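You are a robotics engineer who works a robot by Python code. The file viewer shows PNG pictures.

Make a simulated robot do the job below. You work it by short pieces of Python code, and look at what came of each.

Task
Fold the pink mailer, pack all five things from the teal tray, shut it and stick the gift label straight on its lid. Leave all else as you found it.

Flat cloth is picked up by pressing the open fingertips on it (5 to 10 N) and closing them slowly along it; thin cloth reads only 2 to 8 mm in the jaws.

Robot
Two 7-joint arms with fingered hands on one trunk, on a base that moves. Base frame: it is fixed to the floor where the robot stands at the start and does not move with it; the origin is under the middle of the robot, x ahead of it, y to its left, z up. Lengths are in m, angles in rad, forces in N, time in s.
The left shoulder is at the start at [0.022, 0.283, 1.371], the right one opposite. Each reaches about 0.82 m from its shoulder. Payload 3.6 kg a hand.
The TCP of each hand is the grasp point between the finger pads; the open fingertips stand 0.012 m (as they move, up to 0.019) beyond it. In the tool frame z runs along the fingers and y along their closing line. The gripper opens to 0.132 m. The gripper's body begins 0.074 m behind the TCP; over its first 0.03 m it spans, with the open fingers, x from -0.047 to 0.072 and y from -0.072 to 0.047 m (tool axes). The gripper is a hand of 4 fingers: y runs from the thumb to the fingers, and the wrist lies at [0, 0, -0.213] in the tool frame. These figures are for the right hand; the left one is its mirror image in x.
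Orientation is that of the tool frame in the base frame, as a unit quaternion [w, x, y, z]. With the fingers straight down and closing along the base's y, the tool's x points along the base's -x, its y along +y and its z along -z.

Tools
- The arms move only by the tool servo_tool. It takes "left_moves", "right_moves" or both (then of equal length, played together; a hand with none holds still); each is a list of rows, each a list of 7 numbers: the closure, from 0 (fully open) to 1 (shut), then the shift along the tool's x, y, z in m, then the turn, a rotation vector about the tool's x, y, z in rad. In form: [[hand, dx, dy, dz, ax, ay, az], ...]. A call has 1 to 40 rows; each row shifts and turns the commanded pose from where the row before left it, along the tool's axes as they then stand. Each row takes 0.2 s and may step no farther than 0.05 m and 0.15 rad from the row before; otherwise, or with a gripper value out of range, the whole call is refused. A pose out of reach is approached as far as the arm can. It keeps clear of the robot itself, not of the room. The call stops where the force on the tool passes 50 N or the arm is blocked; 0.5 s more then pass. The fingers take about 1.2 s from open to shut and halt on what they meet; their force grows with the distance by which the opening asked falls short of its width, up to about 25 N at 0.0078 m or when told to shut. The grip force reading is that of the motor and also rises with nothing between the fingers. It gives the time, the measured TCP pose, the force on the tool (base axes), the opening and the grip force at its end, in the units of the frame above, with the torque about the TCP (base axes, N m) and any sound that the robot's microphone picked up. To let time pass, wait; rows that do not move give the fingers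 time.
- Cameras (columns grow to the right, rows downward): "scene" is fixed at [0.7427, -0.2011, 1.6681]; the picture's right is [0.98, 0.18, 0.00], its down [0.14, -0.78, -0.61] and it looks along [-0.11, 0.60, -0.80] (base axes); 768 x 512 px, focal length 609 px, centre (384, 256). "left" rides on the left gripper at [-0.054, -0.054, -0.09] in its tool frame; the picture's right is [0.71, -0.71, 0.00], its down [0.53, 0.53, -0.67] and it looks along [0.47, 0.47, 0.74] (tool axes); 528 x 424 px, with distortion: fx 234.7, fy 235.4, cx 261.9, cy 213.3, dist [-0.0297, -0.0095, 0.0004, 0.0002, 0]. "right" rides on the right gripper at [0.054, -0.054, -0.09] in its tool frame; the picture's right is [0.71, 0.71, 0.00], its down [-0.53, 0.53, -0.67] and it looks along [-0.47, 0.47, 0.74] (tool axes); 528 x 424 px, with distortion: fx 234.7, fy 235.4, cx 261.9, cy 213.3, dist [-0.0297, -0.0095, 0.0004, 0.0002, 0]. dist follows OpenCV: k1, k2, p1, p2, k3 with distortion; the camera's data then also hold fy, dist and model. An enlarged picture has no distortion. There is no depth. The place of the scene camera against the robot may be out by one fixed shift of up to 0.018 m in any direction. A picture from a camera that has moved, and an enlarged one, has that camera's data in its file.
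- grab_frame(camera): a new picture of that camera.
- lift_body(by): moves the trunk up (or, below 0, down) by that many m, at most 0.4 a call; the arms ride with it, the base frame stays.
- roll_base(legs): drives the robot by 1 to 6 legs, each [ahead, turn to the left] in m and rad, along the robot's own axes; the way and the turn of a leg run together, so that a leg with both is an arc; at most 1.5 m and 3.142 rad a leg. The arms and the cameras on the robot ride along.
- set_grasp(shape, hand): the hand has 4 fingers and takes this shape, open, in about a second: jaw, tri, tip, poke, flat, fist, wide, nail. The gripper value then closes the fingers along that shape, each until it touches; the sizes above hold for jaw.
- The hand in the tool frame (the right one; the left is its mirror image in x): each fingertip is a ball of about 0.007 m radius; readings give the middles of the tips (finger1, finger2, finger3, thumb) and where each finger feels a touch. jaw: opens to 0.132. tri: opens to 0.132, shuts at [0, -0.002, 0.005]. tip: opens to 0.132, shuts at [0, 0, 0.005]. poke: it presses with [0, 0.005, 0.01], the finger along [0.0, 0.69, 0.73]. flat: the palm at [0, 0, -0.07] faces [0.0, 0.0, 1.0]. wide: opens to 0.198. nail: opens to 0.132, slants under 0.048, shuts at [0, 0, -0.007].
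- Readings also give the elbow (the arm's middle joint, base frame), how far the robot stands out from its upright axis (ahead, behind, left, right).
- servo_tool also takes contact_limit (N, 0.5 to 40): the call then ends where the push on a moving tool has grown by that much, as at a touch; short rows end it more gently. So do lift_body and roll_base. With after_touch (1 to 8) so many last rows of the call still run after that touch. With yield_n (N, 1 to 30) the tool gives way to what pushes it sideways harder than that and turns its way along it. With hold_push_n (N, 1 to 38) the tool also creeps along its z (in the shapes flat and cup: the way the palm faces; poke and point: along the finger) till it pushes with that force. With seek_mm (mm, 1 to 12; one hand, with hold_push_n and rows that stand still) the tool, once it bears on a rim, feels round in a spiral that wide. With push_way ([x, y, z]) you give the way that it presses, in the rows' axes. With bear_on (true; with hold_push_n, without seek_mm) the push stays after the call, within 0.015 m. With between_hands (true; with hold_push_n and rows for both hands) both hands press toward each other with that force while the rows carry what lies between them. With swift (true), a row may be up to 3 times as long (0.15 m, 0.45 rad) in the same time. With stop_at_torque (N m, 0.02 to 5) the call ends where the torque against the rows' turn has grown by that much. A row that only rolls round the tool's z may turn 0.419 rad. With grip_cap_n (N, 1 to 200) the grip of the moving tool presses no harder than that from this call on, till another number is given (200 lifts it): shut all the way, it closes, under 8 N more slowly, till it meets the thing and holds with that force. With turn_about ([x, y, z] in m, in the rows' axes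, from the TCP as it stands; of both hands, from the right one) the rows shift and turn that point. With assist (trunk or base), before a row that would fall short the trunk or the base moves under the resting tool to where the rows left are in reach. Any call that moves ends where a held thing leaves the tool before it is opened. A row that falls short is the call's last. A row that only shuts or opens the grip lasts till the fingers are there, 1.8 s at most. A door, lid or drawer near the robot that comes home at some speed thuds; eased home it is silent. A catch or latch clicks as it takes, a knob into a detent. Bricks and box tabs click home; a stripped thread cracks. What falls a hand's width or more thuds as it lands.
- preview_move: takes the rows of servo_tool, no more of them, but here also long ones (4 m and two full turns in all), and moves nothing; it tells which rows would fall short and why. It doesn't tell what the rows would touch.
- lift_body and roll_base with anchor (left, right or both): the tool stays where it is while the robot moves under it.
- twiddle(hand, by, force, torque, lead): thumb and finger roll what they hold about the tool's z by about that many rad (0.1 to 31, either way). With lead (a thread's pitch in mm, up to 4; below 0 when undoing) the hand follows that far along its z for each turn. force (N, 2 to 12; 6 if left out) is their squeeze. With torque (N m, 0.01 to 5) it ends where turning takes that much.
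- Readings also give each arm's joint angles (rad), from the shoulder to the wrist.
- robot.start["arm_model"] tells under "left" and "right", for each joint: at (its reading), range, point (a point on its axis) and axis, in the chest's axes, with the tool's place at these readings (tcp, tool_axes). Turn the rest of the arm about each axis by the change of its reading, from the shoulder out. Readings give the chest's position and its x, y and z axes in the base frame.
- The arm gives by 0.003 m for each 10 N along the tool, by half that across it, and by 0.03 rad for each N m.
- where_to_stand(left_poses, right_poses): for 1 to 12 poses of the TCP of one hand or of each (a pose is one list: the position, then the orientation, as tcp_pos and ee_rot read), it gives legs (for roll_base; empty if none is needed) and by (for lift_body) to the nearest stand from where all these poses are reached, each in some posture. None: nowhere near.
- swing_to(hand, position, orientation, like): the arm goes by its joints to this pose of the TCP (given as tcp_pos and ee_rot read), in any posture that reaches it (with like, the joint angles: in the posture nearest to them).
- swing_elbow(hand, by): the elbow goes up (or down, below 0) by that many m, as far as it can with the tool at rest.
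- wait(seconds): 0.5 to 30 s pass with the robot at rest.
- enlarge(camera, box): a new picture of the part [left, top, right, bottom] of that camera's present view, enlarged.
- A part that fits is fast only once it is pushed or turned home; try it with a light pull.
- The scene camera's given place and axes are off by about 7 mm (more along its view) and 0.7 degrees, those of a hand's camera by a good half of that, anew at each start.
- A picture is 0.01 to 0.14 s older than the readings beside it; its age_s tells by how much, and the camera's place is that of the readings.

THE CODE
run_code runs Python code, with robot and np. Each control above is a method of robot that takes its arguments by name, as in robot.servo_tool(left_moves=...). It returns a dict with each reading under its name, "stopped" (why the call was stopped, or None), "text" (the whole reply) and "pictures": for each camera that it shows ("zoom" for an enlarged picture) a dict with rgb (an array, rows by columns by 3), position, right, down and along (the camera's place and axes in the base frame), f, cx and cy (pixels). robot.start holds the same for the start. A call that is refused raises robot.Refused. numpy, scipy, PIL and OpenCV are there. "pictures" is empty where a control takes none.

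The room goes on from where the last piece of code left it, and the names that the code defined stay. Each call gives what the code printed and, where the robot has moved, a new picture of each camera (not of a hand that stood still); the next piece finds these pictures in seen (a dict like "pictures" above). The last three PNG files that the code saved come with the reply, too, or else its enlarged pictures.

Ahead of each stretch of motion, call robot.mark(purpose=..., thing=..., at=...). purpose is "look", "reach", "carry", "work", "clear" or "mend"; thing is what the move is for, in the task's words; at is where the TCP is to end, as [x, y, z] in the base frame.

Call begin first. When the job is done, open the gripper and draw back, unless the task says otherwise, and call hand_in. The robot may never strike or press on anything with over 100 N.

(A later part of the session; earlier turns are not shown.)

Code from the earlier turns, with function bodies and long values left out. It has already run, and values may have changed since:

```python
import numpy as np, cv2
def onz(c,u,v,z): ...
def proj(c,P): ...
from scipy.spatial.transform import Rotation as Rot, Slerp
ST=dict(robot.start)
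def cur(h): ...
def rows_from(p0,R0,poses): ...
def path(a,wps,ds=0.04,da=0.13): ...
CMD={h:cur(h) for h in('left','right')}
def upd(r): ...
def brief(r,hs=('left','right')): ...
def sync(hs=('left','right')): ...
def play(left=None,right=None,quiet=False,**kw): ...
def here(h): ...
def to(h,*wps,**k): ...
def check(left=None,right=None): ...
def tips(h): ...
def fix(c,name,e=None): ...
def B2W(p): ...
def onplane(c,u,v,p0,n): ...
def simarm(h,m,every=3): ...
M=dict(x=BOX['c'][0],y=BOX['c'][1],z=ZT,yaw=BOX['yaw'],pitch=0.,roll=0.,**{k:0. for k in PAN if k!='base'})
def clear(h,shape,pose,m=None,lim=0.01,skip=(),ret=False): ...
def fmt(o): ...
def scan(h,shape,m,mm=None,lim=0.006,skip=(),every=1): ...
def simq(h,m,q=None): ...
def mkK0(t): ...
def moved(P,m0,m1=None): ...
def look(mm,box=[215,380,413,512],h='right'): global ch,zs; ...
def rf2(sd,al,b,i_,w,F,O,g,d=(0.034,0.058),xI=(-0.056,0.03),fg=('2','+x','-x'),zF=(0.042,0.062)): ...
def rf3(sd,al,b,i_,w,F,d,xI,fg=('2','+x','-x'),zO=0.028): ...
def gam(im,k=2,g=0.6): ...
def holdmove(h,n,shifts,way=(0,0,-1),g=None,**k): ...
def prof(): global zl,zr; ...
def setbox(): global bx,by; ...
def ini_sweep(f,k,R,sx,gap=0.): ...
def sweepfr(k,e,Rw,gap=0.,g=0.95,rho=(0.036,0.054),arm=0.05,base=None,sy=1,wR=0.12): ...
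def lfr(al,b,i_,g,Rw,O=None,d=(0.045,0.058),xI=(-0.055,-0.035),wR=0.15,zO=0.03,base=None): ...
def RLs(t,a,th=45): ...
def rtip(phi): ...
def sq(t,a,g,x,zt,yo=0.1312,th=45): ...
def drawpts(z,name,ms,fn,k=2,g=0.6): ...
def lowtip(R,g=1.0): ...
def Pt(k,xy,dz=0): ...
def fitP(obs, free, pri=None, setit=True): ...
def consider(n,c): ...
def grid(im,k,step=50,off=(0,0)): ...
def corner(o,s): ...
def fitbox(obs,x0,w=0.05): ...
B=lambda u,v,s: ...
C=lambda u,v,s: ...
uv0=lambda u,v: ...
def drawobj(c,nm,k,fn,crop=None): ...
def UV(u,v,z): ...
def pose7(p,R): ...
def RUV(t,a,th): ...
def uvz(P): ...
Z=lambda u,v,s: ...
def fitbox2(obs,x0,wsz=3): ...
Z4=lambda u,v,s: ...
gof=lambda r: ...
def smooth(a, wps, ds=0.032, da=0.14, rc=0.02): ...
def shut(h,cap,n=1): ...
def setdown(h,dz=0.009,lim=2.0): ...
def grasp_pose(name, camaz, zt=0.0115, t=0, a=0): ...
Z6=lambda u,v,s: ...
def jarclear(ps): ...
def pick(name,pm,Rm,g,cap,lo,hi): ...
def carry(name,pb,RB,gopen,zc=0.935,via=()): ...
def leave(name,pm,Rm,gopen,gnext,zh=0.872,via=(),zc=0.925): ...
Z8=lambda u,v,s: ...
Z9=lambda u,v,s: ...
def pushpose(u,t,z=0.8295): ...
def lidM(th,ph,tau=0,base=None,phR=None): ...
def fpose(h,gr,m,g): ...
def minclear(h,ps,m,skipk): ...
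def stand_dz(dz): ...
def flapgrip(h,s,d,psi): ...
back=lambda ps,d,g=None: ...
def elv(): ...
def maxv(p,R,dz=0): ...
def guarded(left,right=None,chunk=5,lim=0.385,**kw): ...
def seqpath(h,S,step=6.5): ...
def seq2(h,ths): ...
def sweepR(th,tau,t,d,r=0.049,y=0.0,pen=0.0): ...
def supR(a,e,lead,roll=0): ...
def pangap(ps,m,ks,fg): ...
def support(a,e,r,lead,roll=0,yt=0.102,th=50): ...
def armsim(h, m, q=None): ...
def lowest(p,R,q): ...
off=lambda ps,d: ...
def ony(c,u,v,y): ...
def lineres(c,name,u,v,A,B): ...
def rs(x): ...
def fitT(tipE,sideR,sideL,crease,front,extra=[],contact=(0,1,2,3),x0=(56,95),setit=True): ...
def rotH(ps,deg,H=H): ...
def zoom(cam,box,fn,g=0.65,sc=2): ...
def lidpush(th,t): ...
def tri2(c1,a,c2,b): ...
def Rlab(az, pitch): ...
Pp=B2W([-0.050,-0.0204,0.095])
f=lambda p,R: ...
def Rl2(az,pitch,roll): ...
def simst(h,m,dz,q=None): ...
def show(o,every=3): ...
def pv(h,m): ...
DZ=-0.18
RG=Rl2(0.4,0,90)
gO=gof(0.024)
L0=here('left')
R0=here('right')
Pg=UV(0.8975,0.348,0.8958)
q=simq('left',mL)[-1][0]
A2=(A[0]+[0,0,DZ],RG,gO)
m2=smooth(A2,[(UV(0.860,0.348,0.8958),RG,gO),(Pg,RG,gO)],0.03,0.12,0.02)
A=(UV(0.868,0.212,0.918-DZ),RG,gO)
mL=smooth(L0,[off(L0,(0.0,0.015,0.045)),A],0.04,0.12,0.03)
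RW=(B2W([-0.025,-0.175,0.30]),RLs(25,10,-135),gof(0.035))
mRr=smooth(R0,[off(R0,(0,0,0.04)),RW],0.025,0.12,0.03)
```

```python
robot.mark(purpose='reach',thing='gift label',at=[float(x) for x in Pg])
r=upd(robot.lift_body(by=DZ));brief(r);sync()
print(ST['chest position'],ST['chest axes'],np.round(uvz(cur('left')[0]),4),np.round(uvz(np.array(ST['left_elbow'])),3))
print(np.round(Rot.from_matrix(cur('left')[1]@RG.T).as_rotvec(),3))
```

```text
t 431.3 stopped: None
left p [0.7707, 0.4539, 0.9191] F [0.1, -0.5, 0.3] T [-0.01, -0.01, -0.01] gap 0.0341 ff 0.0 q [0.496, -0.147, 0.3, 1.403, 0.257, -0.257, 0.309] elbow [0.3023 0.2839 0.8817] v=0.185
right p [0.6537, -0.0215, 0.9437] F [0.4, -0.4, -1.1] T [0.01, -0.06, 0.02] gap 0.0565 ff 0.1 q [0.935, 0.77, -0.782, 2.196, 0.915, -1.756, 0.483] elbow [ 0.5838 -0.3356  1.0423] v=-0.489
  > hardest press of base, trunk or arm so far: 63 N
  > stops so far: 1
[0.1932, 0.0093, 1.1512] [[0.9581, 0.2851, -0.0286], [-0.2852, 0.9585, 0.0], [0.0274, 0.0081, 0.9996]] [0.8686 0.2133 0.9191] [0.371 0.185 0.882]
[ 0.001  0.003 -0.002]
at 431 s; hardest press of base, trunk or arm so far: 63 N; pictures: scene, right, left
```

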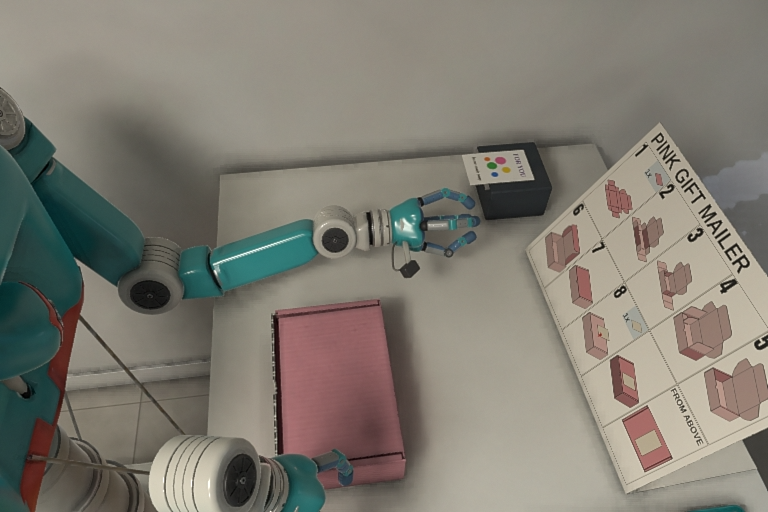

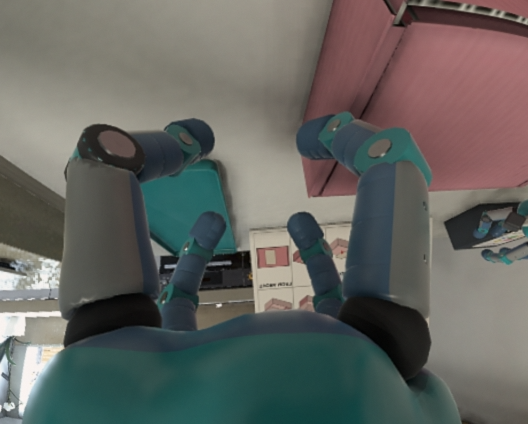

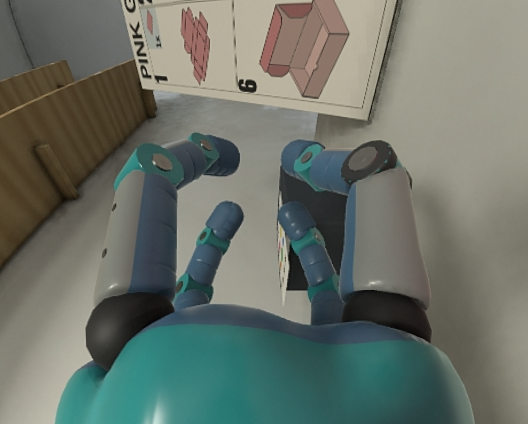

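```python
PG0=(UV(0.872,0.348,0.8958),RG,gO)
m2=smooth(here('left'),[(UV(0.858,0.335,0.897),RG,gO),PG0],0.03,0.12,0.02)
for ps in m2: print(np.round(uvz(ps[0]),4))
simarm('left',m2+[(Pg,RG,gO)],1)
if check(left=m2+[(Pg,RG,gO)]):
    ok=guarded(m2,chunk=4,lim=0.36)
    print(np.round(uvz(cur('left')[0]),4),np.round([uvz(t) for t in tips('left')],4))
    zl=zoom('left',[180,110,350,320],'a.png',g=0.8,sc=2)
    zs=zoom('scene',[420,130,570,230],'b.png',g=0.8,sc=1.5)
```

```text
[0.8671 0.2306 0.916 ]
[0.8646 0.2595 0.9107]
[0.8622 0.2865 0.9058]
[0.8599 0.3135 0.9009]
[0.8643 0.3409 0.8965]
[0.872  0.348  0.8958]
0 [ 0.45 -0.1   0.27  1.39  0.31 -0.25  0.32] e0.0000 elbow u0.368 v0.201 z0.883
1 [ 0.43 -0.    0.24  1.38  0.38 -0.24  0.34] e0.0000 elbow u0.365 v0.229 z0.879
2 [ 0.41  0.08  0.21  1.37  0.46 -0.22  0.35] e0.0000 elbow u0.363 v0.256 z0.878
3 [ 0.39  0.18  0.16  1.34  0.54 -0.19  0.37] e0.0000 elbow u0.359 v0.285 z0.880
4 [ 0.4   0.29  0.1   1.27  0.64 -0.13  0.4 ] e0.0001 elbow u0.363 v0.316 z0.890
5 [ 0.42  0.33  0.06  1.22  0.67 -0.1   0.41] e0.0000 elbow u0.370 v0.326 z0.897
6 [ 0.51  0.37 -0.01  1.07  0.72 -0.02  0.43] e0.0002 elbow u0.396 v0.332 z0.917
PREVIEW: every row is in reach
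0 elbow v 0.282 [0.417, 0.18, 0.168, 1.347, 0.541, -0.185, 0.377] None []
4 elbow v 0.322 [0.45, 0.33, 0.072, 1.23, 0.667, -0.099, 0.419] None []
t 433.3 stopped: None
left p [0.7359, 0.5826, 0.8962] F [-0.5, -0.2, -0.3] T [0.01, 0.05, 0.0] gap 0.0341 ff 0.0 q [0.45, 0.33, 0.072, 1.23, 0.667, -0.099, 0.419] elbow [0.2621 0.4144 0.8957] v=0.322
right p [0.655, -0.0213, 0.9408] F [0.4, -1.0, 0.4] T [0.01, 0.01, 0.05] gap 0.0565 ff 0.1 q [0.934, 0.77, -0.782, 2.194, 0.913, -1.756, 0.482] elbow [ 0.5815 -0.3392  1.0386] v=-0.492
  > left joints allow a turn about the tool's z of: [6.283, -3.84]
  > hardest press of base, trunk or arm so far: 63 N
  > stops so far: 1
[0.8723 0.3466 0.8962] [[0.8775 0.3307 0.912 ]
 [0.8772 0.3627 0.9121]
 [0.8768 0.3628 0.88  ]
 [0.8775 0.329  0.8795]]
at 433 s; hardest press of base, trunk or arm so far: 63 N; pictures: scene, left, a.png, b.png
```

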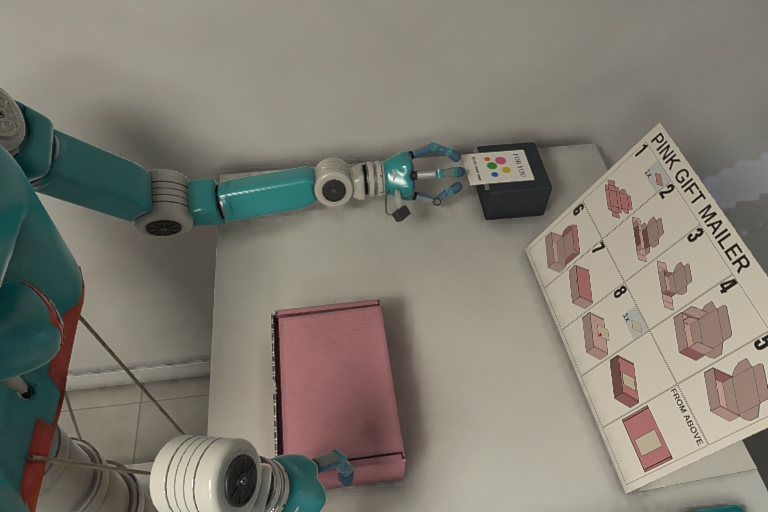

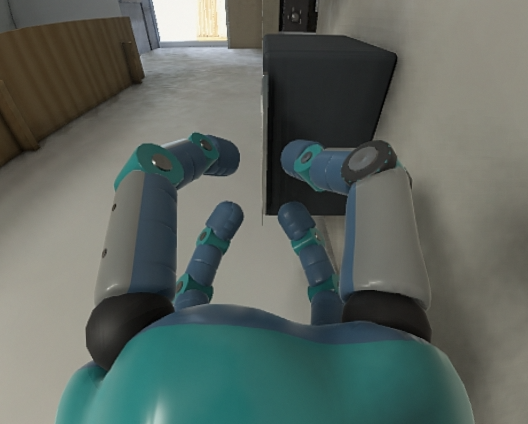

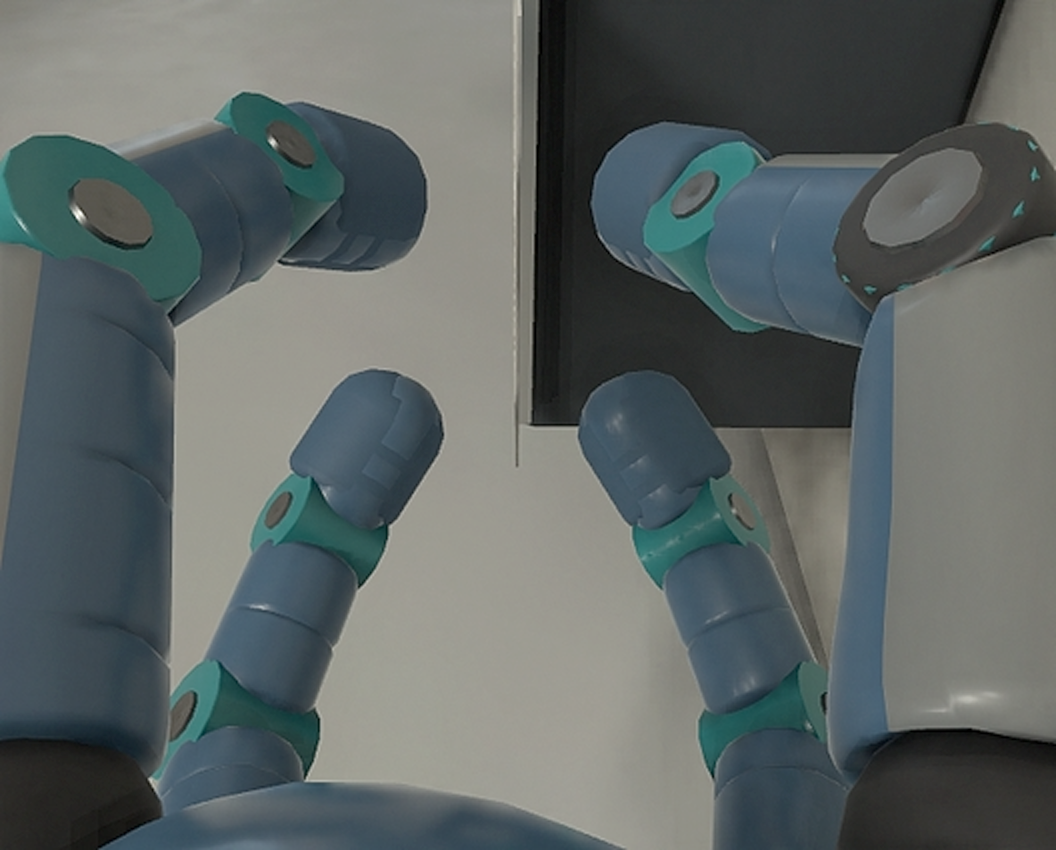

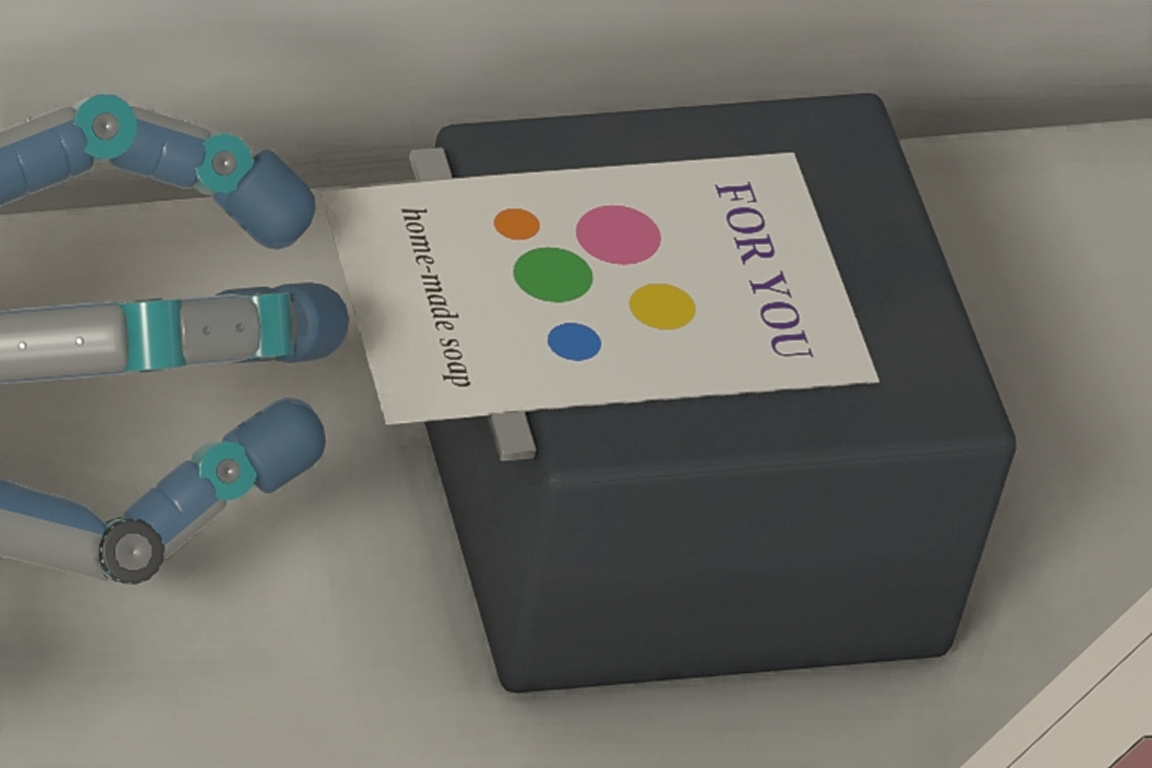

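```python
cs2=fix(zs,'scene');cl2=fix(zl,'left')
print(np.round(proj(cs2,tips('left'))*1.5,0))
P,e=tri2(cs2,(321/1.5,191/1.5),cl2,(517/2,466/2));print(np.round(uvz(P),4),e)
P,e=tri2(cs2,(410/1.5,152/1.5),cl2,(527/2,424/2));print('lip',np.round(uvz(P),4),e)
print([np.round(uvz(onz(cs2,u/1.5,v/1.5,0.8955)),4).tolist() for u,v in((321,191),(795,152),(879,381),(385,424))])
print(np.round(proj(cl2,tips('left'))*2,0))
```

```text
[[309. 309.]
 [282. 210.]
 [266. 311.]
 [296. 416.]]
[0.8931 0.3858 0.8944] 0.001350301242763794
lip [0.9172 0.3984 0.8926] 0.001874805189701919
[[0.8924, 0.3854, 0.8955], [1.0064, 0.3871, 0.8955], [1.0065, 0.3112, 0.8955], [0.8925, 0.3094, 0.8955]]
[[371. 237.]
 [392. 433.]
 [617. 438.]
 [643. 226.]]
at 433 s; hardest press of base, trunk or arm so far: 63 N; pictures: none, as the robot has not moved
```

```python
for az in (0,-4,-7):
    R=Rl2(az,0,90);tipc=UV(0.9035,0.349,0.8953);Pg=tipc-R[:,2]*0.005
    m=to('left',(Pg,R,gO),ds=0.01,da=0.05);print(az,maxv(Pg,R));show(simq('left',m),1)
    m3=path(m[-1],[(Pg+UV(-0.03,0,0.012),R,1),(Pg+UV(-0.10,-0.10,0.04),R,1)],0.03,0.1);show(simq('left',m3,simq('left',m)[-1][0]),2)
```

```text
0 0.429
   0 [ 0.45  0.35  0.03  1.17  0.69 -0.07  0.43] e0.0000 [0.379 0.329 0.904]
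   1 [ 0.48  0.37 -0.    1.12  0.71 -0.04  0.44] e0.0000 [0.388 0.333 0.911]
   2 [ 0.52  0.39 -0.04  1.06  0.73 -0.01  0.45] e0.0000 [0.397 0.337 0.919]
   0 [ 0.46  0.35  0.04  1.17  0.7  -0.09  0.42] e0.0000 [0.382 0.331 0.906]
   2 [ 0.37  0.22  0.17  1.39  0.58 -0.23  0.39] e0.0001 [0.355 0.298 0.881]
   4 [ 0.31  0.05  0.23  1.58  0.43 -0.34  0.37] e0.0000 [0.333 0.249 0.864]
   6 [ 0.25 -0.11  0.23  1.74  0.31 -0.41  0.36] e0.0000 [0.31  0.204 0.857]
-4 0.432
   0 [ 0.45  0.4  -0.03  1.16  0.74 -0.05  0.45] e0.0001 [0.379 0.342 0.908]
   1 [ 0.49  0.47 -0.14  1.1   0.8   0.01  0.49] e0.0001 [0.389 0.357 0.923]
   2 [ 0.54  0.54 -0.27  1.03  0.86  0.07  0.56] e0.0001 [0.4   0.371 0.94 ]
   0 [ 0.47  0.51 -0.17  1.15  0.84 -0.01  0.5 ] e0.0000 [0.382 0.369 0.925]
   2 [ 0.36  0.36  0.04  1.37  0.71 -0.18  0.42] e0.0001 [0.353 0.336 0.891]
   4 [ 0.29  0.17  0.14  1.57  0.54 -0.32  0.41] e0.0000 [0.331 0.285 0.867]
   6 [ 0.23  0.01  0.16  1.73  0.4  -0.41  0.4 ] e0.0000 [0.309 0.239 0.855]
-7 0.434
   0 [ 0.45  0.43 -0.07  1.16  0.77 -0.03  0.47] e0.0002 [0.379 0.351 0.913]
   1 [ 0.51  0.55 -0.25  1.09  0.87  0.06  0.55] e0.0000 [0.391 0.375 0.935]
   2 [ 0.59  0.65 -0.47  1.01  0.94  0.16  0.68] e0.0002 [0.405 0.393 0.96 ]
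   0 [ 0.51  0.63 -0.35  1.12  0.94  0.08  0.59] e0.0000 [0.387 0.395 0.946]
   2 [ 0.37  0.47 -0.08  1.35  0.83 -0.12  0.45] e0.0001 [0.354 0.365 0.905]
   4 [ 0.29  0.26  0.07  1.55  0.64 -0.3   0.41] e0.0000 [0.33  0.312 0.873]
   6 [ 0.22  0.1   0.11  1.72  0.48 -0.41  0.42] e0.0000 [0.309 0.264 0.856]
at 433 s; hardest press of base, trunk or arm so far: 63 N; pictures: none, as the robot has not moved
```

```python
Pg=UV(0.9035,0.349,0.8953)-RG[:,2]*0.005
m=to('left',(Pg,RG,gof(0.018)),ds=0.009)
robot.mark(purpose='reach',thing='gift label',at=[float(x) for x in Pg])
if check(left=m):
    r=play(left=m,contact_limit=3);print(np.round(uvz(cur('left')[0]),4),np.round([uvz(t) for t in tips('left')],4))
    if not r['stopped'] and elv()<0.385:
        r=shut('left',10);brief(r,('left',));print(np.round([uvz(t) for t in tips('left')],4))
    zl=zoom('left',[180,60,350,270],'a.png',g=0.8,sc=2)
    zs=zoom('scene',[420,130,570,230],'b.png',g=0.8,sc=1.5)
```

```text
PREVIEW: every row is in reach
t 434.8 stopped: None
left p [0.7602, 0.592, 0.8927] F [0.1, 0.3, -0.4] T [-0.03, 0.01, 0.03] gap 0.0215 ff 0.1 q [0.541, 0.386, -0.019, 1.07, 0.721, -0.012, 0.449] elbow [0.2856 0.4305 0.9138] v=0.330
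right p [0.6548, -0.0213, 0.9408] F [0.9, 1.0, -0.1] T [0.0, -0.01, 0.04] gap 0.0565 ff 0.0 q [0.934, 0.77, -0.782, 2.194, 0.913, -1.756, 0.482] elbow [ 0.5815 -0.3392  1.0386] v=-0.492
  > left joints allow a turn about the tool's z of: [6.109, -4.538]
  > hardest press of base, trunk or arm so far: 63 N
  > stops so far: 1
[0.8983 0.3486 0.8927] [[0.9026 0.3367 0.9052]
 [0.9033 0.3613 0.9053]
 [0.9035 0.3603 0.8812]
 [0.9026 0.3356 0.8801]]
shut gap 0.0 ff 9.3 touch [[-0.0043, -0.0015, 0.0067], [0.0025, 0.0053, 0.006], None, None] tips [[-0.0086, 0.0, 0.0062], [0.0003, 0.0079, 0.0065], [0.007, -0.0005, 0.0063], [0.0, -0.0071, 0.0056]] None
t 436.1 stopped: None
left p [0.7601, 0.5918, 0.8932] F [1.0, 0.9, 2.3] T [0.02, 0.04, -0.02] gap 0.0 ff 9.3 q [0.541, 0.384, -0.017, 1.072, 0.721, -0.014, 0.449] elbow [0.2856 0.4305 0.9138] v=0.330
  > left_touch: [[-0.0043, -0.0015, 0.0067], [0.0025, 0.0053, 0.006], -, -]
  > left joints allow a turn about the tool's z of: [6.109, -4.538]
  > hardest press of base, trunk or arm so far: 63 N
  > stops so far: 1
[[0.9043 0.3424 0.8993]
 [0.9045 0.3542 0.8986]
 [0.9044 0.353  0.8879]
 [0.9038 0.3434 0.8882]]
at 436 s; hardest press of base, trunk or arm so far: 63 N; pictures: scene, left, a.png, b.png
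```

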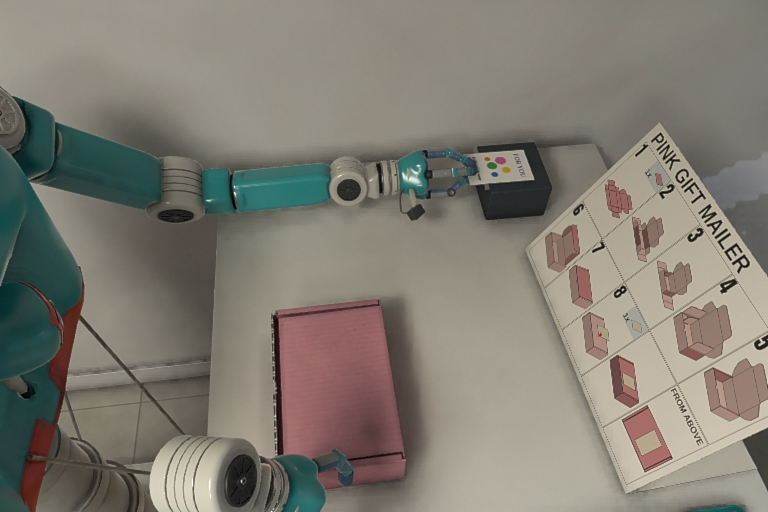

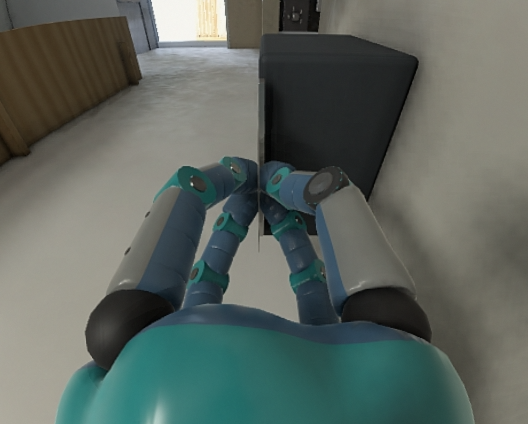

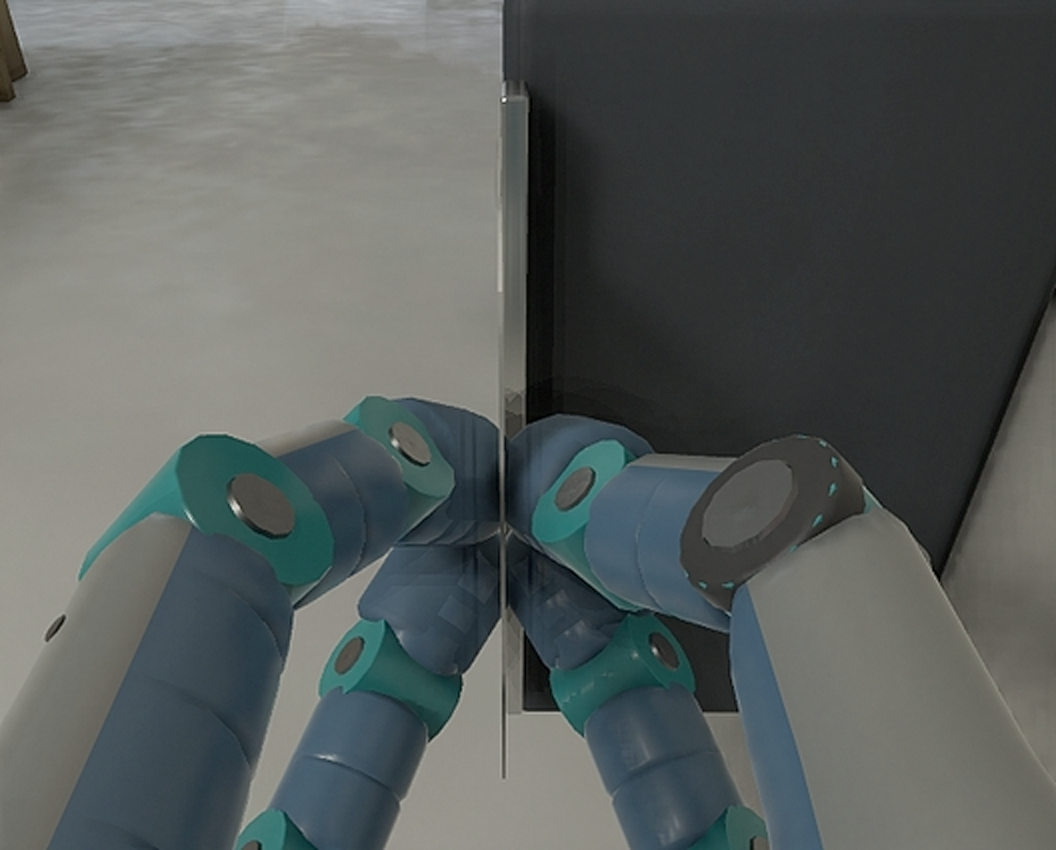

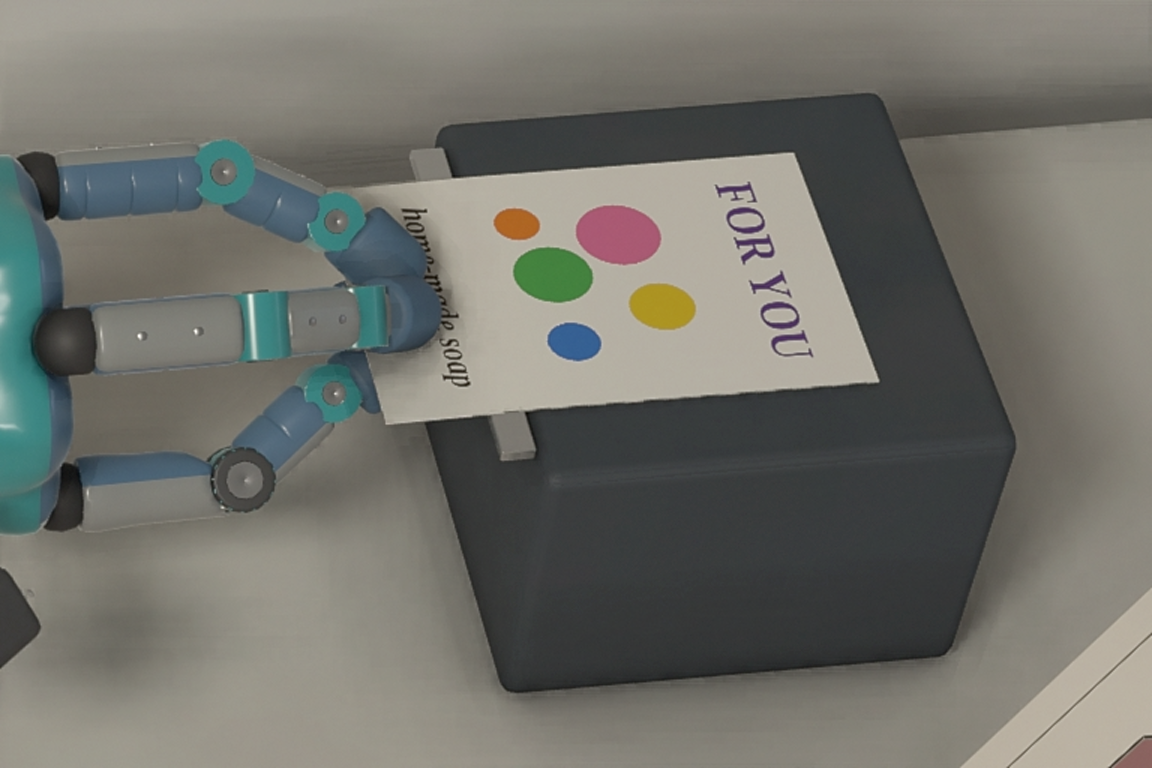

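```python
p0,R0_,g=here('left')
robot.mark(purpose='carry',thing='gift label: peel it off its dispenser',at=[float(x) for x in p0+UV(-0.02,0,0.02)])
r=play(left=[(p0+[0,0,0.002],R0_,1.0),(p0+[0,0,0.0035],R0_,1.0)],grip_cap_n=25,quiet=True);brief(r,('left',))
print(np.round(uvz(cur('left')[0]),4),np.round([uvz(t) for t in tips('left')],4),ST['left_fingertips'])
zl=zoom('left',[180,60,350,270],'a.png',g=0.8,sc=2)
```

```text
t 436.8 stopped: None
left p [0.7609, 0.592, 0.8959] F [4.2, -0.4, -0.2] T [-0.02, 0.01, 0.0] gap 0.001 ff 24.5 q [0.543, 0.38, -0.007, 1.079, 0.716, -0.028, 0.443] elbow [0.2835 0.4331 0.9175] v=0.333
  > left_touch: [[-0.0029, -0.001, 0.0047], [0.0006, 0.0035, 0.0053], [0.0031, -0.0007, 0.0046], [0.0, -0.0033, 0.0038]]
  > left joints allow a turn about the tool's z of: [6.283, -4.538]
  > hardest press of base, trunk or arm so far: 63 N
  > stops so far: 1
[0.8989 0.3484 0.8959] [[0.9034 0.3442 0.901 ]
 [0.903  0.3525 0.9002]
 [0.9042 0.3528 0.892 ]
 [0.9034 0.3452 0.8934]] [[-0.0066, 0.0006, 0.0045], [-0.0001, 0.0059, 0.0041], [0.0059, 0.0003, 0.0053], [-0.0005, -0.004, 0.0045]]
at 437 s; hardest press of base, trunk or arm so far: 63 N; pictures: scene, a.png
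```

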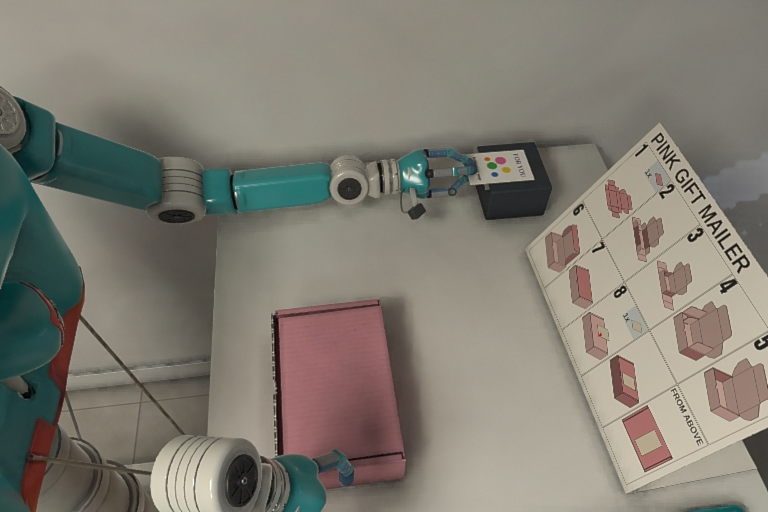

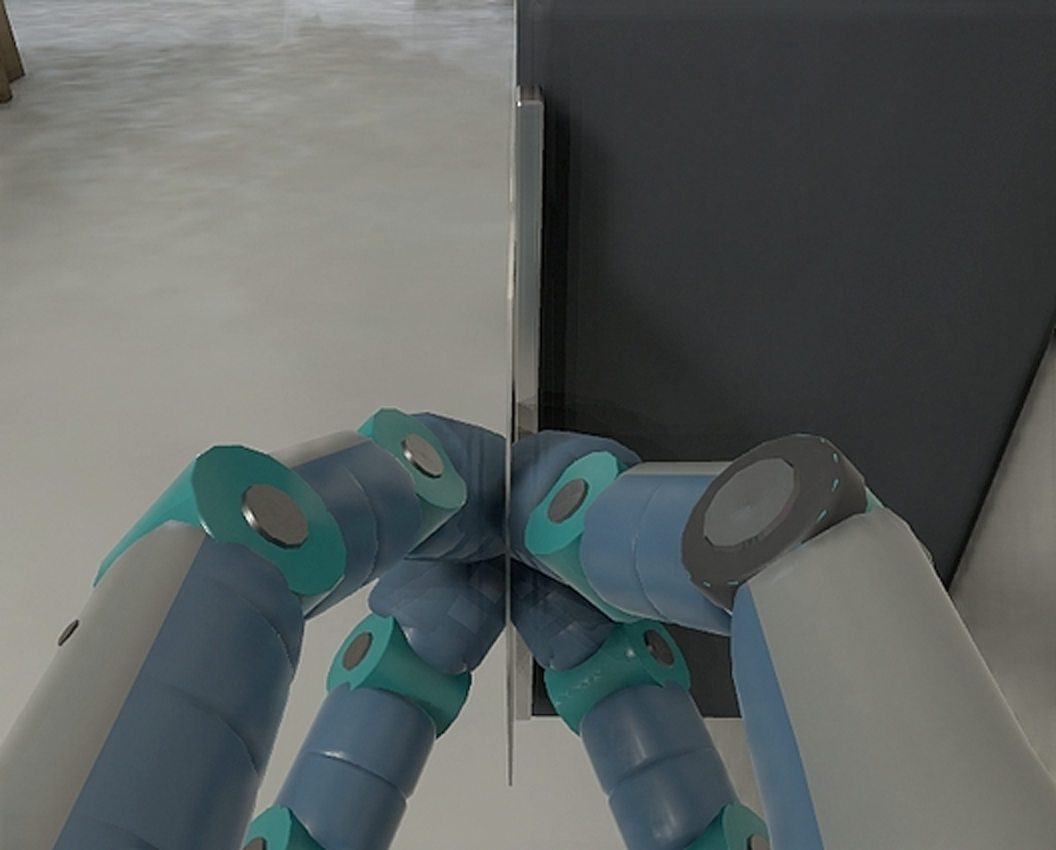

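```python
p0,R0_,g=here('left')
m=[(p0+UV(-0.001*i,0,0.003*i),R0_,1.0) for i in (1,2,3,4,5)]
r=play(left=m,contact_limit=10)
print(np.round(uvz(cur('left')[0]),4),ST['left_fingertips'])
zl=zoom('left',[180,20,350,270],'a.png',g=0.8,sc=2)
zs=zoom('scene',[420,125,570,225],'b.png',g=0.8,sc=1.5)
```

```text
t 438.3 stopped: None
left p [0.7546, 0.5914, 0.9128] F [0.8, -0.7, -0.6] T [0.0, -0.01, -0.01] gap 0.0011 ff 17.9 q [0.518, 0.344, 0.075, 1.169, 0.668, -0.113, 0.424] elbow [0.2791 0.4244 0.9083] v=0.326
right p [0.6548, -0.0213, 0.9408] F [0.7, -1.4, -0.5] T [-0.02, -0.01, 0.03] gap 0.0565 ff 0.1 q [0.934, 0.77, -0.782, 2.194, 0.913, -1.756, 0.482] elbow [ 0.5815 -0.3392  1.0386] v=-0.492
  > left_touch: [[-0.0034, -0.0009, 0.0049], [0.0006, 0.0034, 0.0039], [0.0031, -0.0001, 0.0048], [0.0002, -0.0032, 0.0039]]
  > left joints allow a turn about the tool's z of: [6.283, -4.014]
  > hardest press of base, trunk or arm so far: 63 N
  > stops so far: 1
[0.8927 0.3496 0.9128] [[-0.0066, 0.0006, 0.0045], [-0.0001, 0.0059, 0.0041], [0.0059, 0.0003, 0.0053], [0.0005, -0.0058, 0.0041]]
at 438 s; hardest press of base, trunk or arm so far: 63 N; pictures: scene, left, a.png, b.png
```

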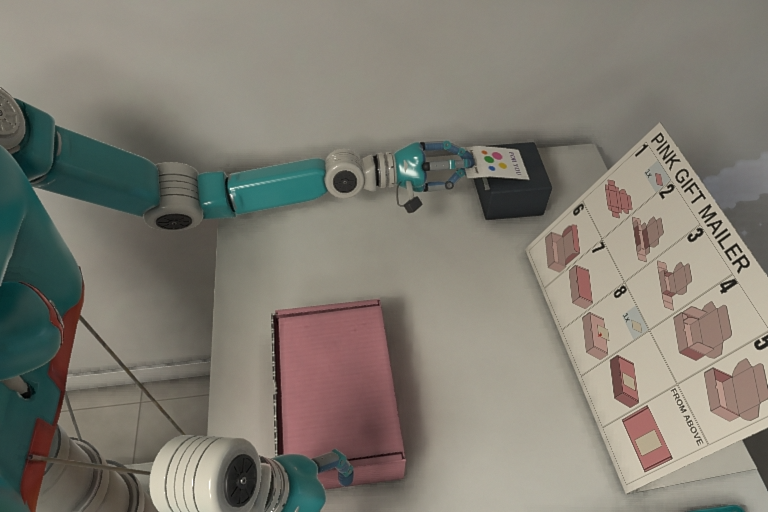

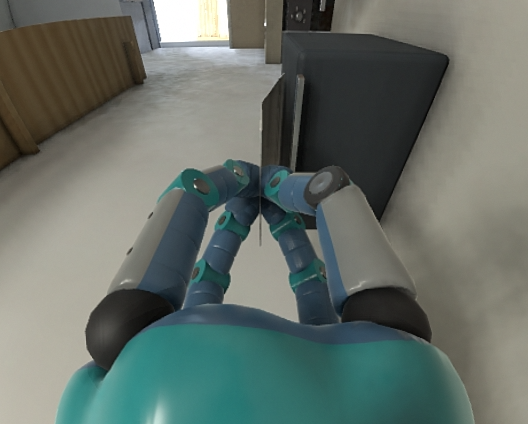

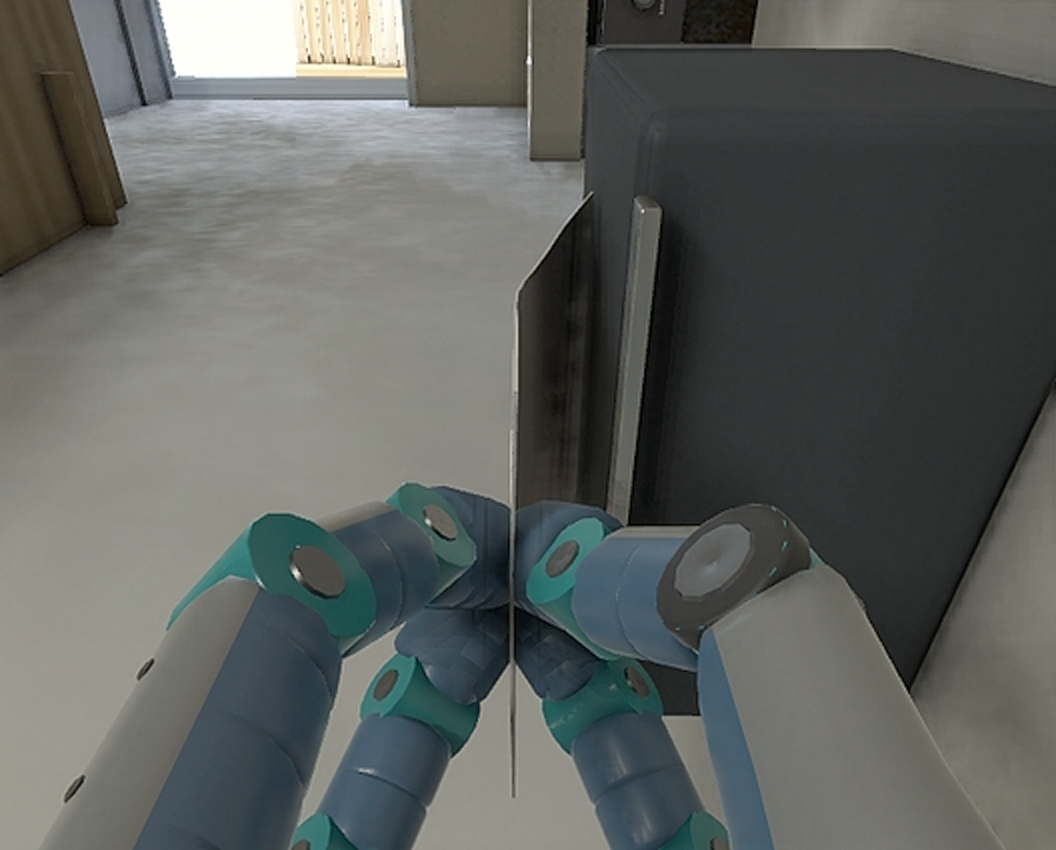

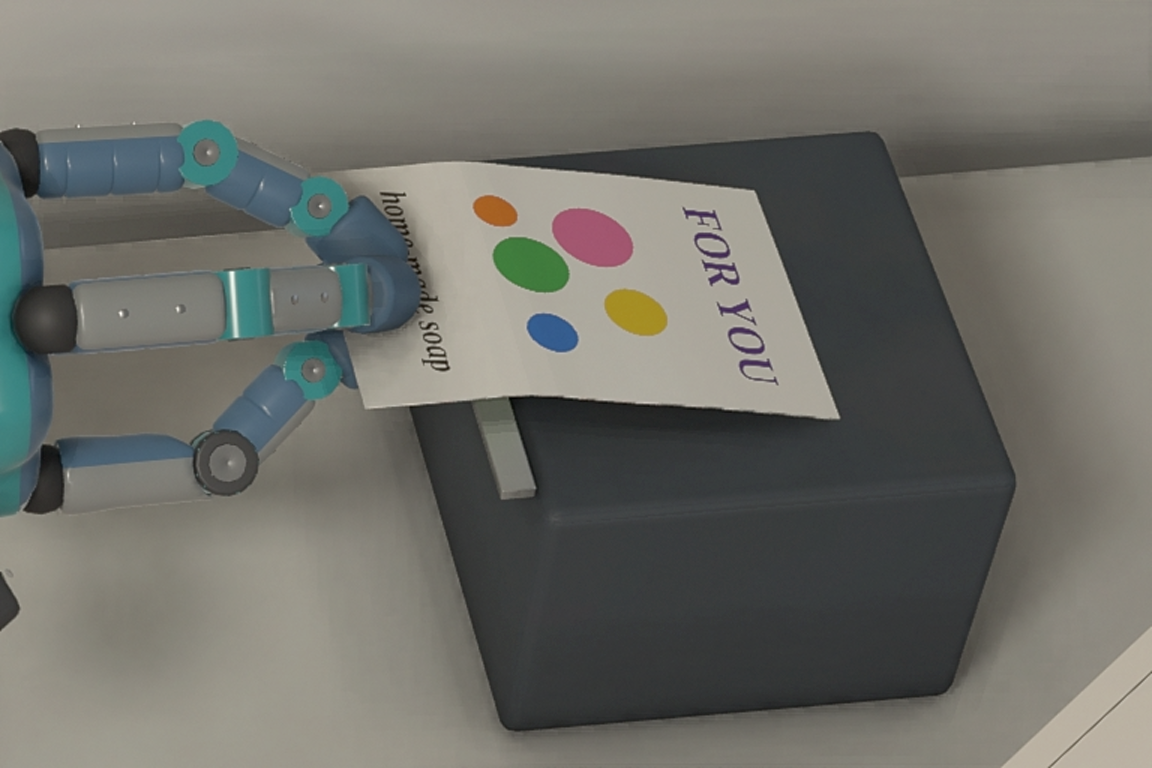

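```python
B0=(UV(0.868,0.20,0.985),RG,1.0)
m=smooth(here('left'),[(UV(0.880,0.349,0.975),RG,1.0),B0],0.028,0.12,0.02)
for ps in m: print(np.round(uvz(ps[0]),4))
simarm('left',m,2);print(maxv(B0[0],RG))
if check(left=m):
    robot.mark(purpose='carry',thing='gift label',at=[float(x) for x in B2W([-0.046,-0.0204,0.10])])
    ok=guarded(m,chunk=40,lim=0.38)
    zl=zoom('left',[130,0,430,280],'a.png',g=0.8,sc=2)
    zs=zoom('scene',[420,140,585,250],'b.png',g=0.8,sc=1.5)
```

```text
[0.8902 0.349  0.929 ]
[0.8843 0.349  0.9555]
[0.8792 0.3361 0.9749]
[0.877  0.3112 0.9775]
[0.8749 0.2854 0.9793]
[0.8728 0.2596 0.981 ]
[0.8709 0.2358 0.9826]
[0.8688 0.2099 0.9843]
[0.868 0.2   0.985]
0 [ 0.49  0.31  0.13  1.23  0.62 -0.19  0.41] e0.0000 elbow u0.390 v0.318 z0.905
2 [ 0.5   0.2   0.26  1.42  0.47 -0.39  0.43] e0.0000 elbow u0.391 v0.290 z0.898
4 [ 0.51  0.04  0.29  1.5   0.3  -0.43  0.44] e0.0000 elbow u0.389 v0.242 z0.892
6 [ 0.52 -0.11  0.31  1.54  0.16 -0.44  0.44] e0.0000 elbow u0.386 v0.195 z0.892
8 [ 0.53 -0.21  0.32  1.55  0.06 -0.43  0.44] e0.0001 elbow u0.382 v0.163 z0.897
0.413
PREVIEW: every row is in reach
0 elbow v 0.188 [0.531, -0.105, 0.195, 1.559, -0.068, -0.436, 0.702] None []
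t 441.0 stopped: None
left p [0.7718, 0.4404, 0.9854] F [0.3, 0.0, 0.2] T [0.02, 0.03, 0.08] gap 0.0016 ff 17.6 q [0.531, -0.105, 0.195, 1.559, -0.068, -0.436, 0.702] elbow [0.3103 0.2894 0.8871] v=0.188
right p [0.6548, -0.0213, 0.9408] F [0.9, 0.1, 0.1] T [0.01, -0.03, 0.03] gap 0.0565 ff 0.0 q [0.934, 0.77, -0.782, 2.194, 0.915, -1.756, 0.483] elbow [ 0.5854 -0.3362  1.0405] v=-0.490
  > left_touch: [[-0.0032, -0.0013, 0.005], [0.0012, 0.0028, 0.0052], -, [-0.0005, -0.003, 0.0036]]
  > left joints allow a turn about the tool's z of: [6.283, -0.175]
  > hardest press of base, trunk or arm so far: 63 N
  > stops so far: 1
at 441 s; hardest press of base, trunk or arm so far: 63 N; pictures: scene, left, a.png, b.png
```

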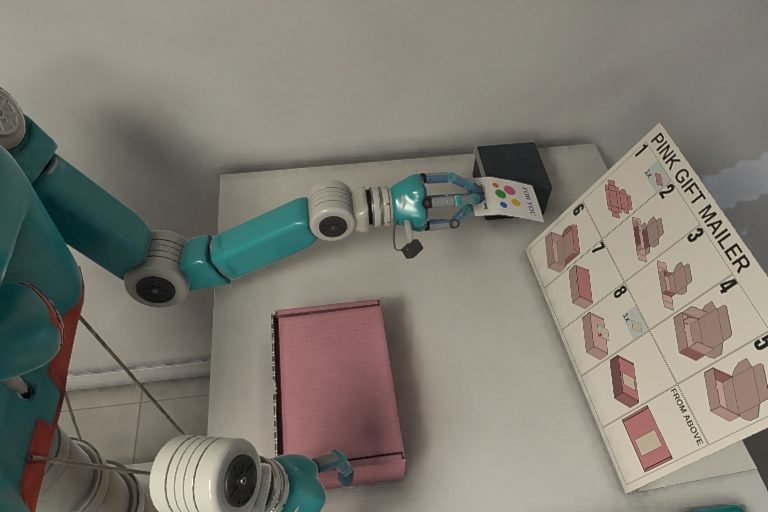

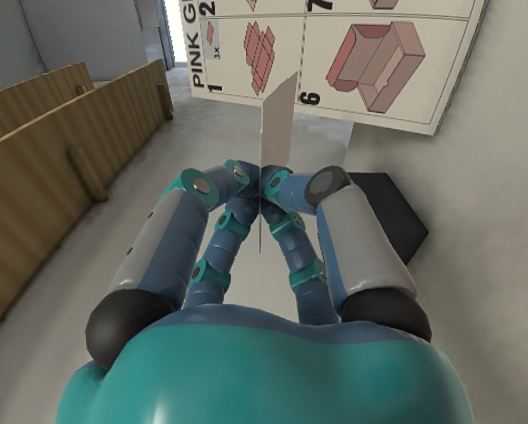

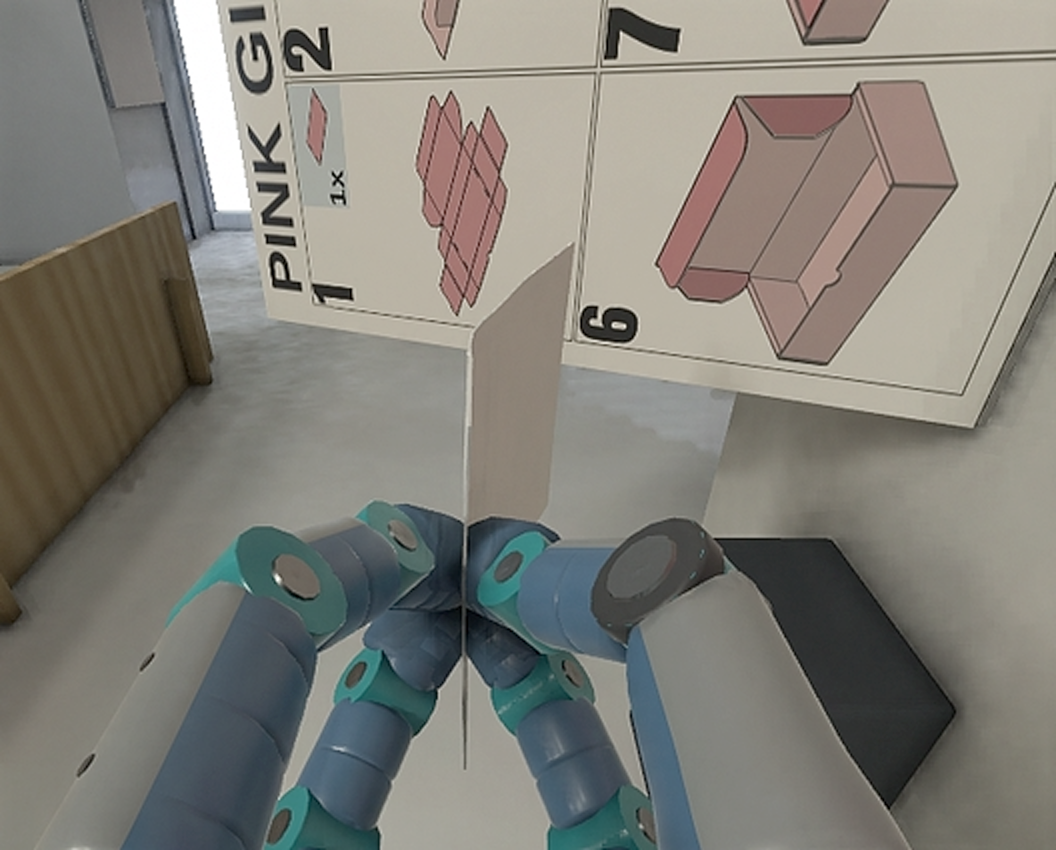

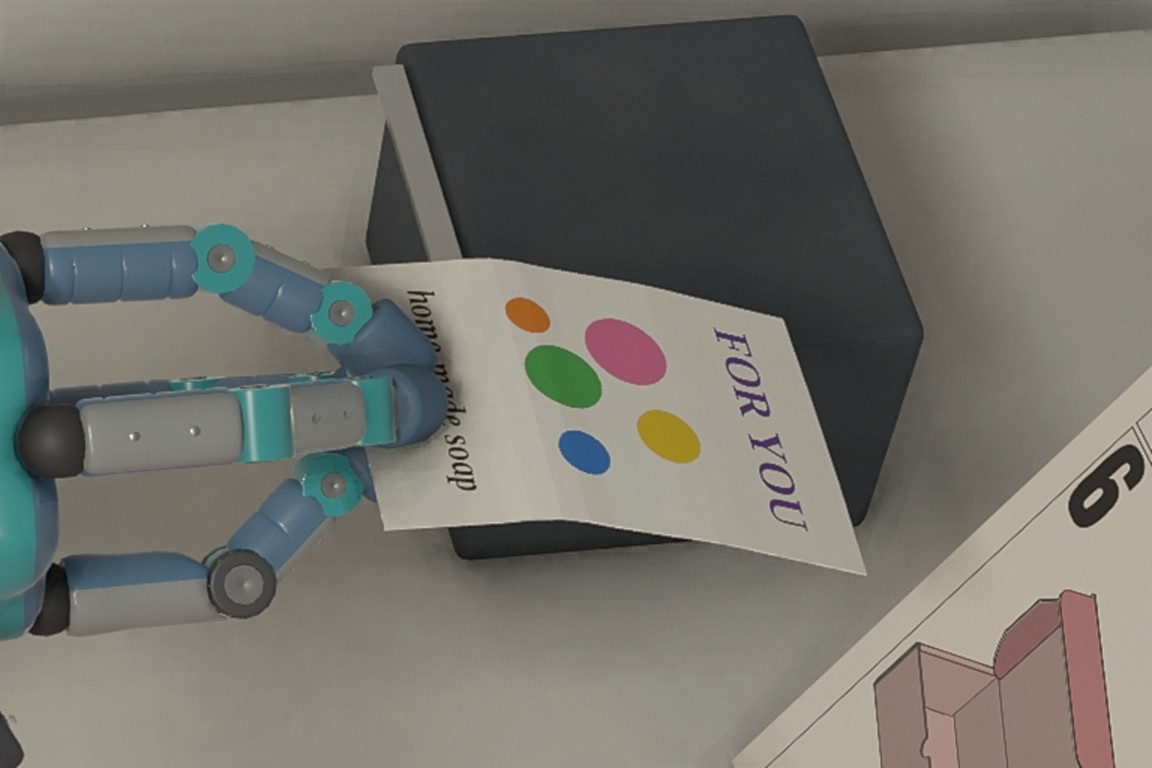

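```python
cs2=fix(zs,'scene');cl2=fix(zl,'left');p,R=cur('left')
F=np.c_[R[:,2],np.cross(R@np.array([-1,1,0])/2**.5,R[:,2]),R@np.array([-1,1,0])/2**.5]  # ahead, left, up
print(np.round(F,2))
for nm,a,b in (('farR',(866,575),(573,243)),('farL',(783,318),(548,503)),('nearR',(385,530),(468,425)),('nearL',(322,269),(465,768)),('h1R',(558,519),(470,332))):
    P,e=tri2(cs2,np.array(a)/1.5,cl2,np.array(b)/2);print(nm,np.round((P-p)@F,4),round(e,4))
for nm,a in (('nearR',(385,530)),('h1R',(558,519)),('h1L',(492,259)),('leftedge',(350,266))):
    print(nm,np.round((onplane(cs2,a[0]/1.5,a[1]/1.5,p,F[:,2])-p)@F,4))
print('clear of card',np.round(uvz(p+F@np.array([0.105,-0.04,-0.025])),3))
```

```text
[[ 0.96 -0.29 -0.  ]
 [ 0.29  0.96 -0.  ]
 [ 0.    0.    1.  ]]
farR [ 0.102  -0.0389 -0.0264] 0.0003
farL [ 0.1043  0.0364 -0.0261] 0.0016
nearR [-0.0061 -0.0371 -0.0003] 0.0003
nearL [-0.004   0.0386  0.    ] 0.001
h1R [ 0.0305 -0.0381 -0.0004] 0.0004
nearR [-0.0062 -0.0371 -0.    ]
h1R [ 0.0304 -0.0382 -0.    ]
h1L [ 0.0335  0.0379 -0.    ]
leftedge [ 0.002   0.0393 -0.    ]
clear of card [0.971 0.161 0.961]
at 441 s; hardest press of base, trunk or arm so far: 63 N; pictures: none, as the robot has not moved
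```

```python
r=upd(robot.lift_body(by=0.18));brief(r);sync()
print(ST['chest position'],np.round(uvz(cur('left')[0]),4),np.round(uvz(np.array(ST['left_elbow'])),3))
look(M,box=[215,270,455,512])
```

```text
t 443.8 stopped: None
left p [0.7732, 0.4409, 1.1646] F [0.6, 1.5, 0.1] T [-0.03, -0.02, 0.0] gap 0.0015 ff 17.8 q [0.534, -0.168, 0.274, 1.524, 0.017, -0.415, 0.534] elbow [0.3145 0.2758 1.0766] v=0.174
right p [0.654, -0.0217, 1.121] F [0.3, 0.7, -0.1] T [-0.02, -0.01, -0.02] gap 0.0565 ff 0.0 q [0.904, 0.75, -0.775, 2.171, 0.904, -1.758, 0.459] elbow [ 0.5751 -0.3356  1.2182] v=-0.487
  > left_touch: [[-0.0033, -0.0009, 0.0053], [0.0004, 0.0032, 0.0046], -, [0.0009, -0.0029, 0.0037]]
  > hardest press of base, trunk or arm so far: 63 N
  > stops so far: 1
[0.1873, 0.0071, 1.3298] [0.8673 0.2001 1.1646] [0.38  0.174 1.077]
at 444 s; hardest press of base, trunk or arm so far: 63 N; pictures: scene, right, left, a.png, b.png
```

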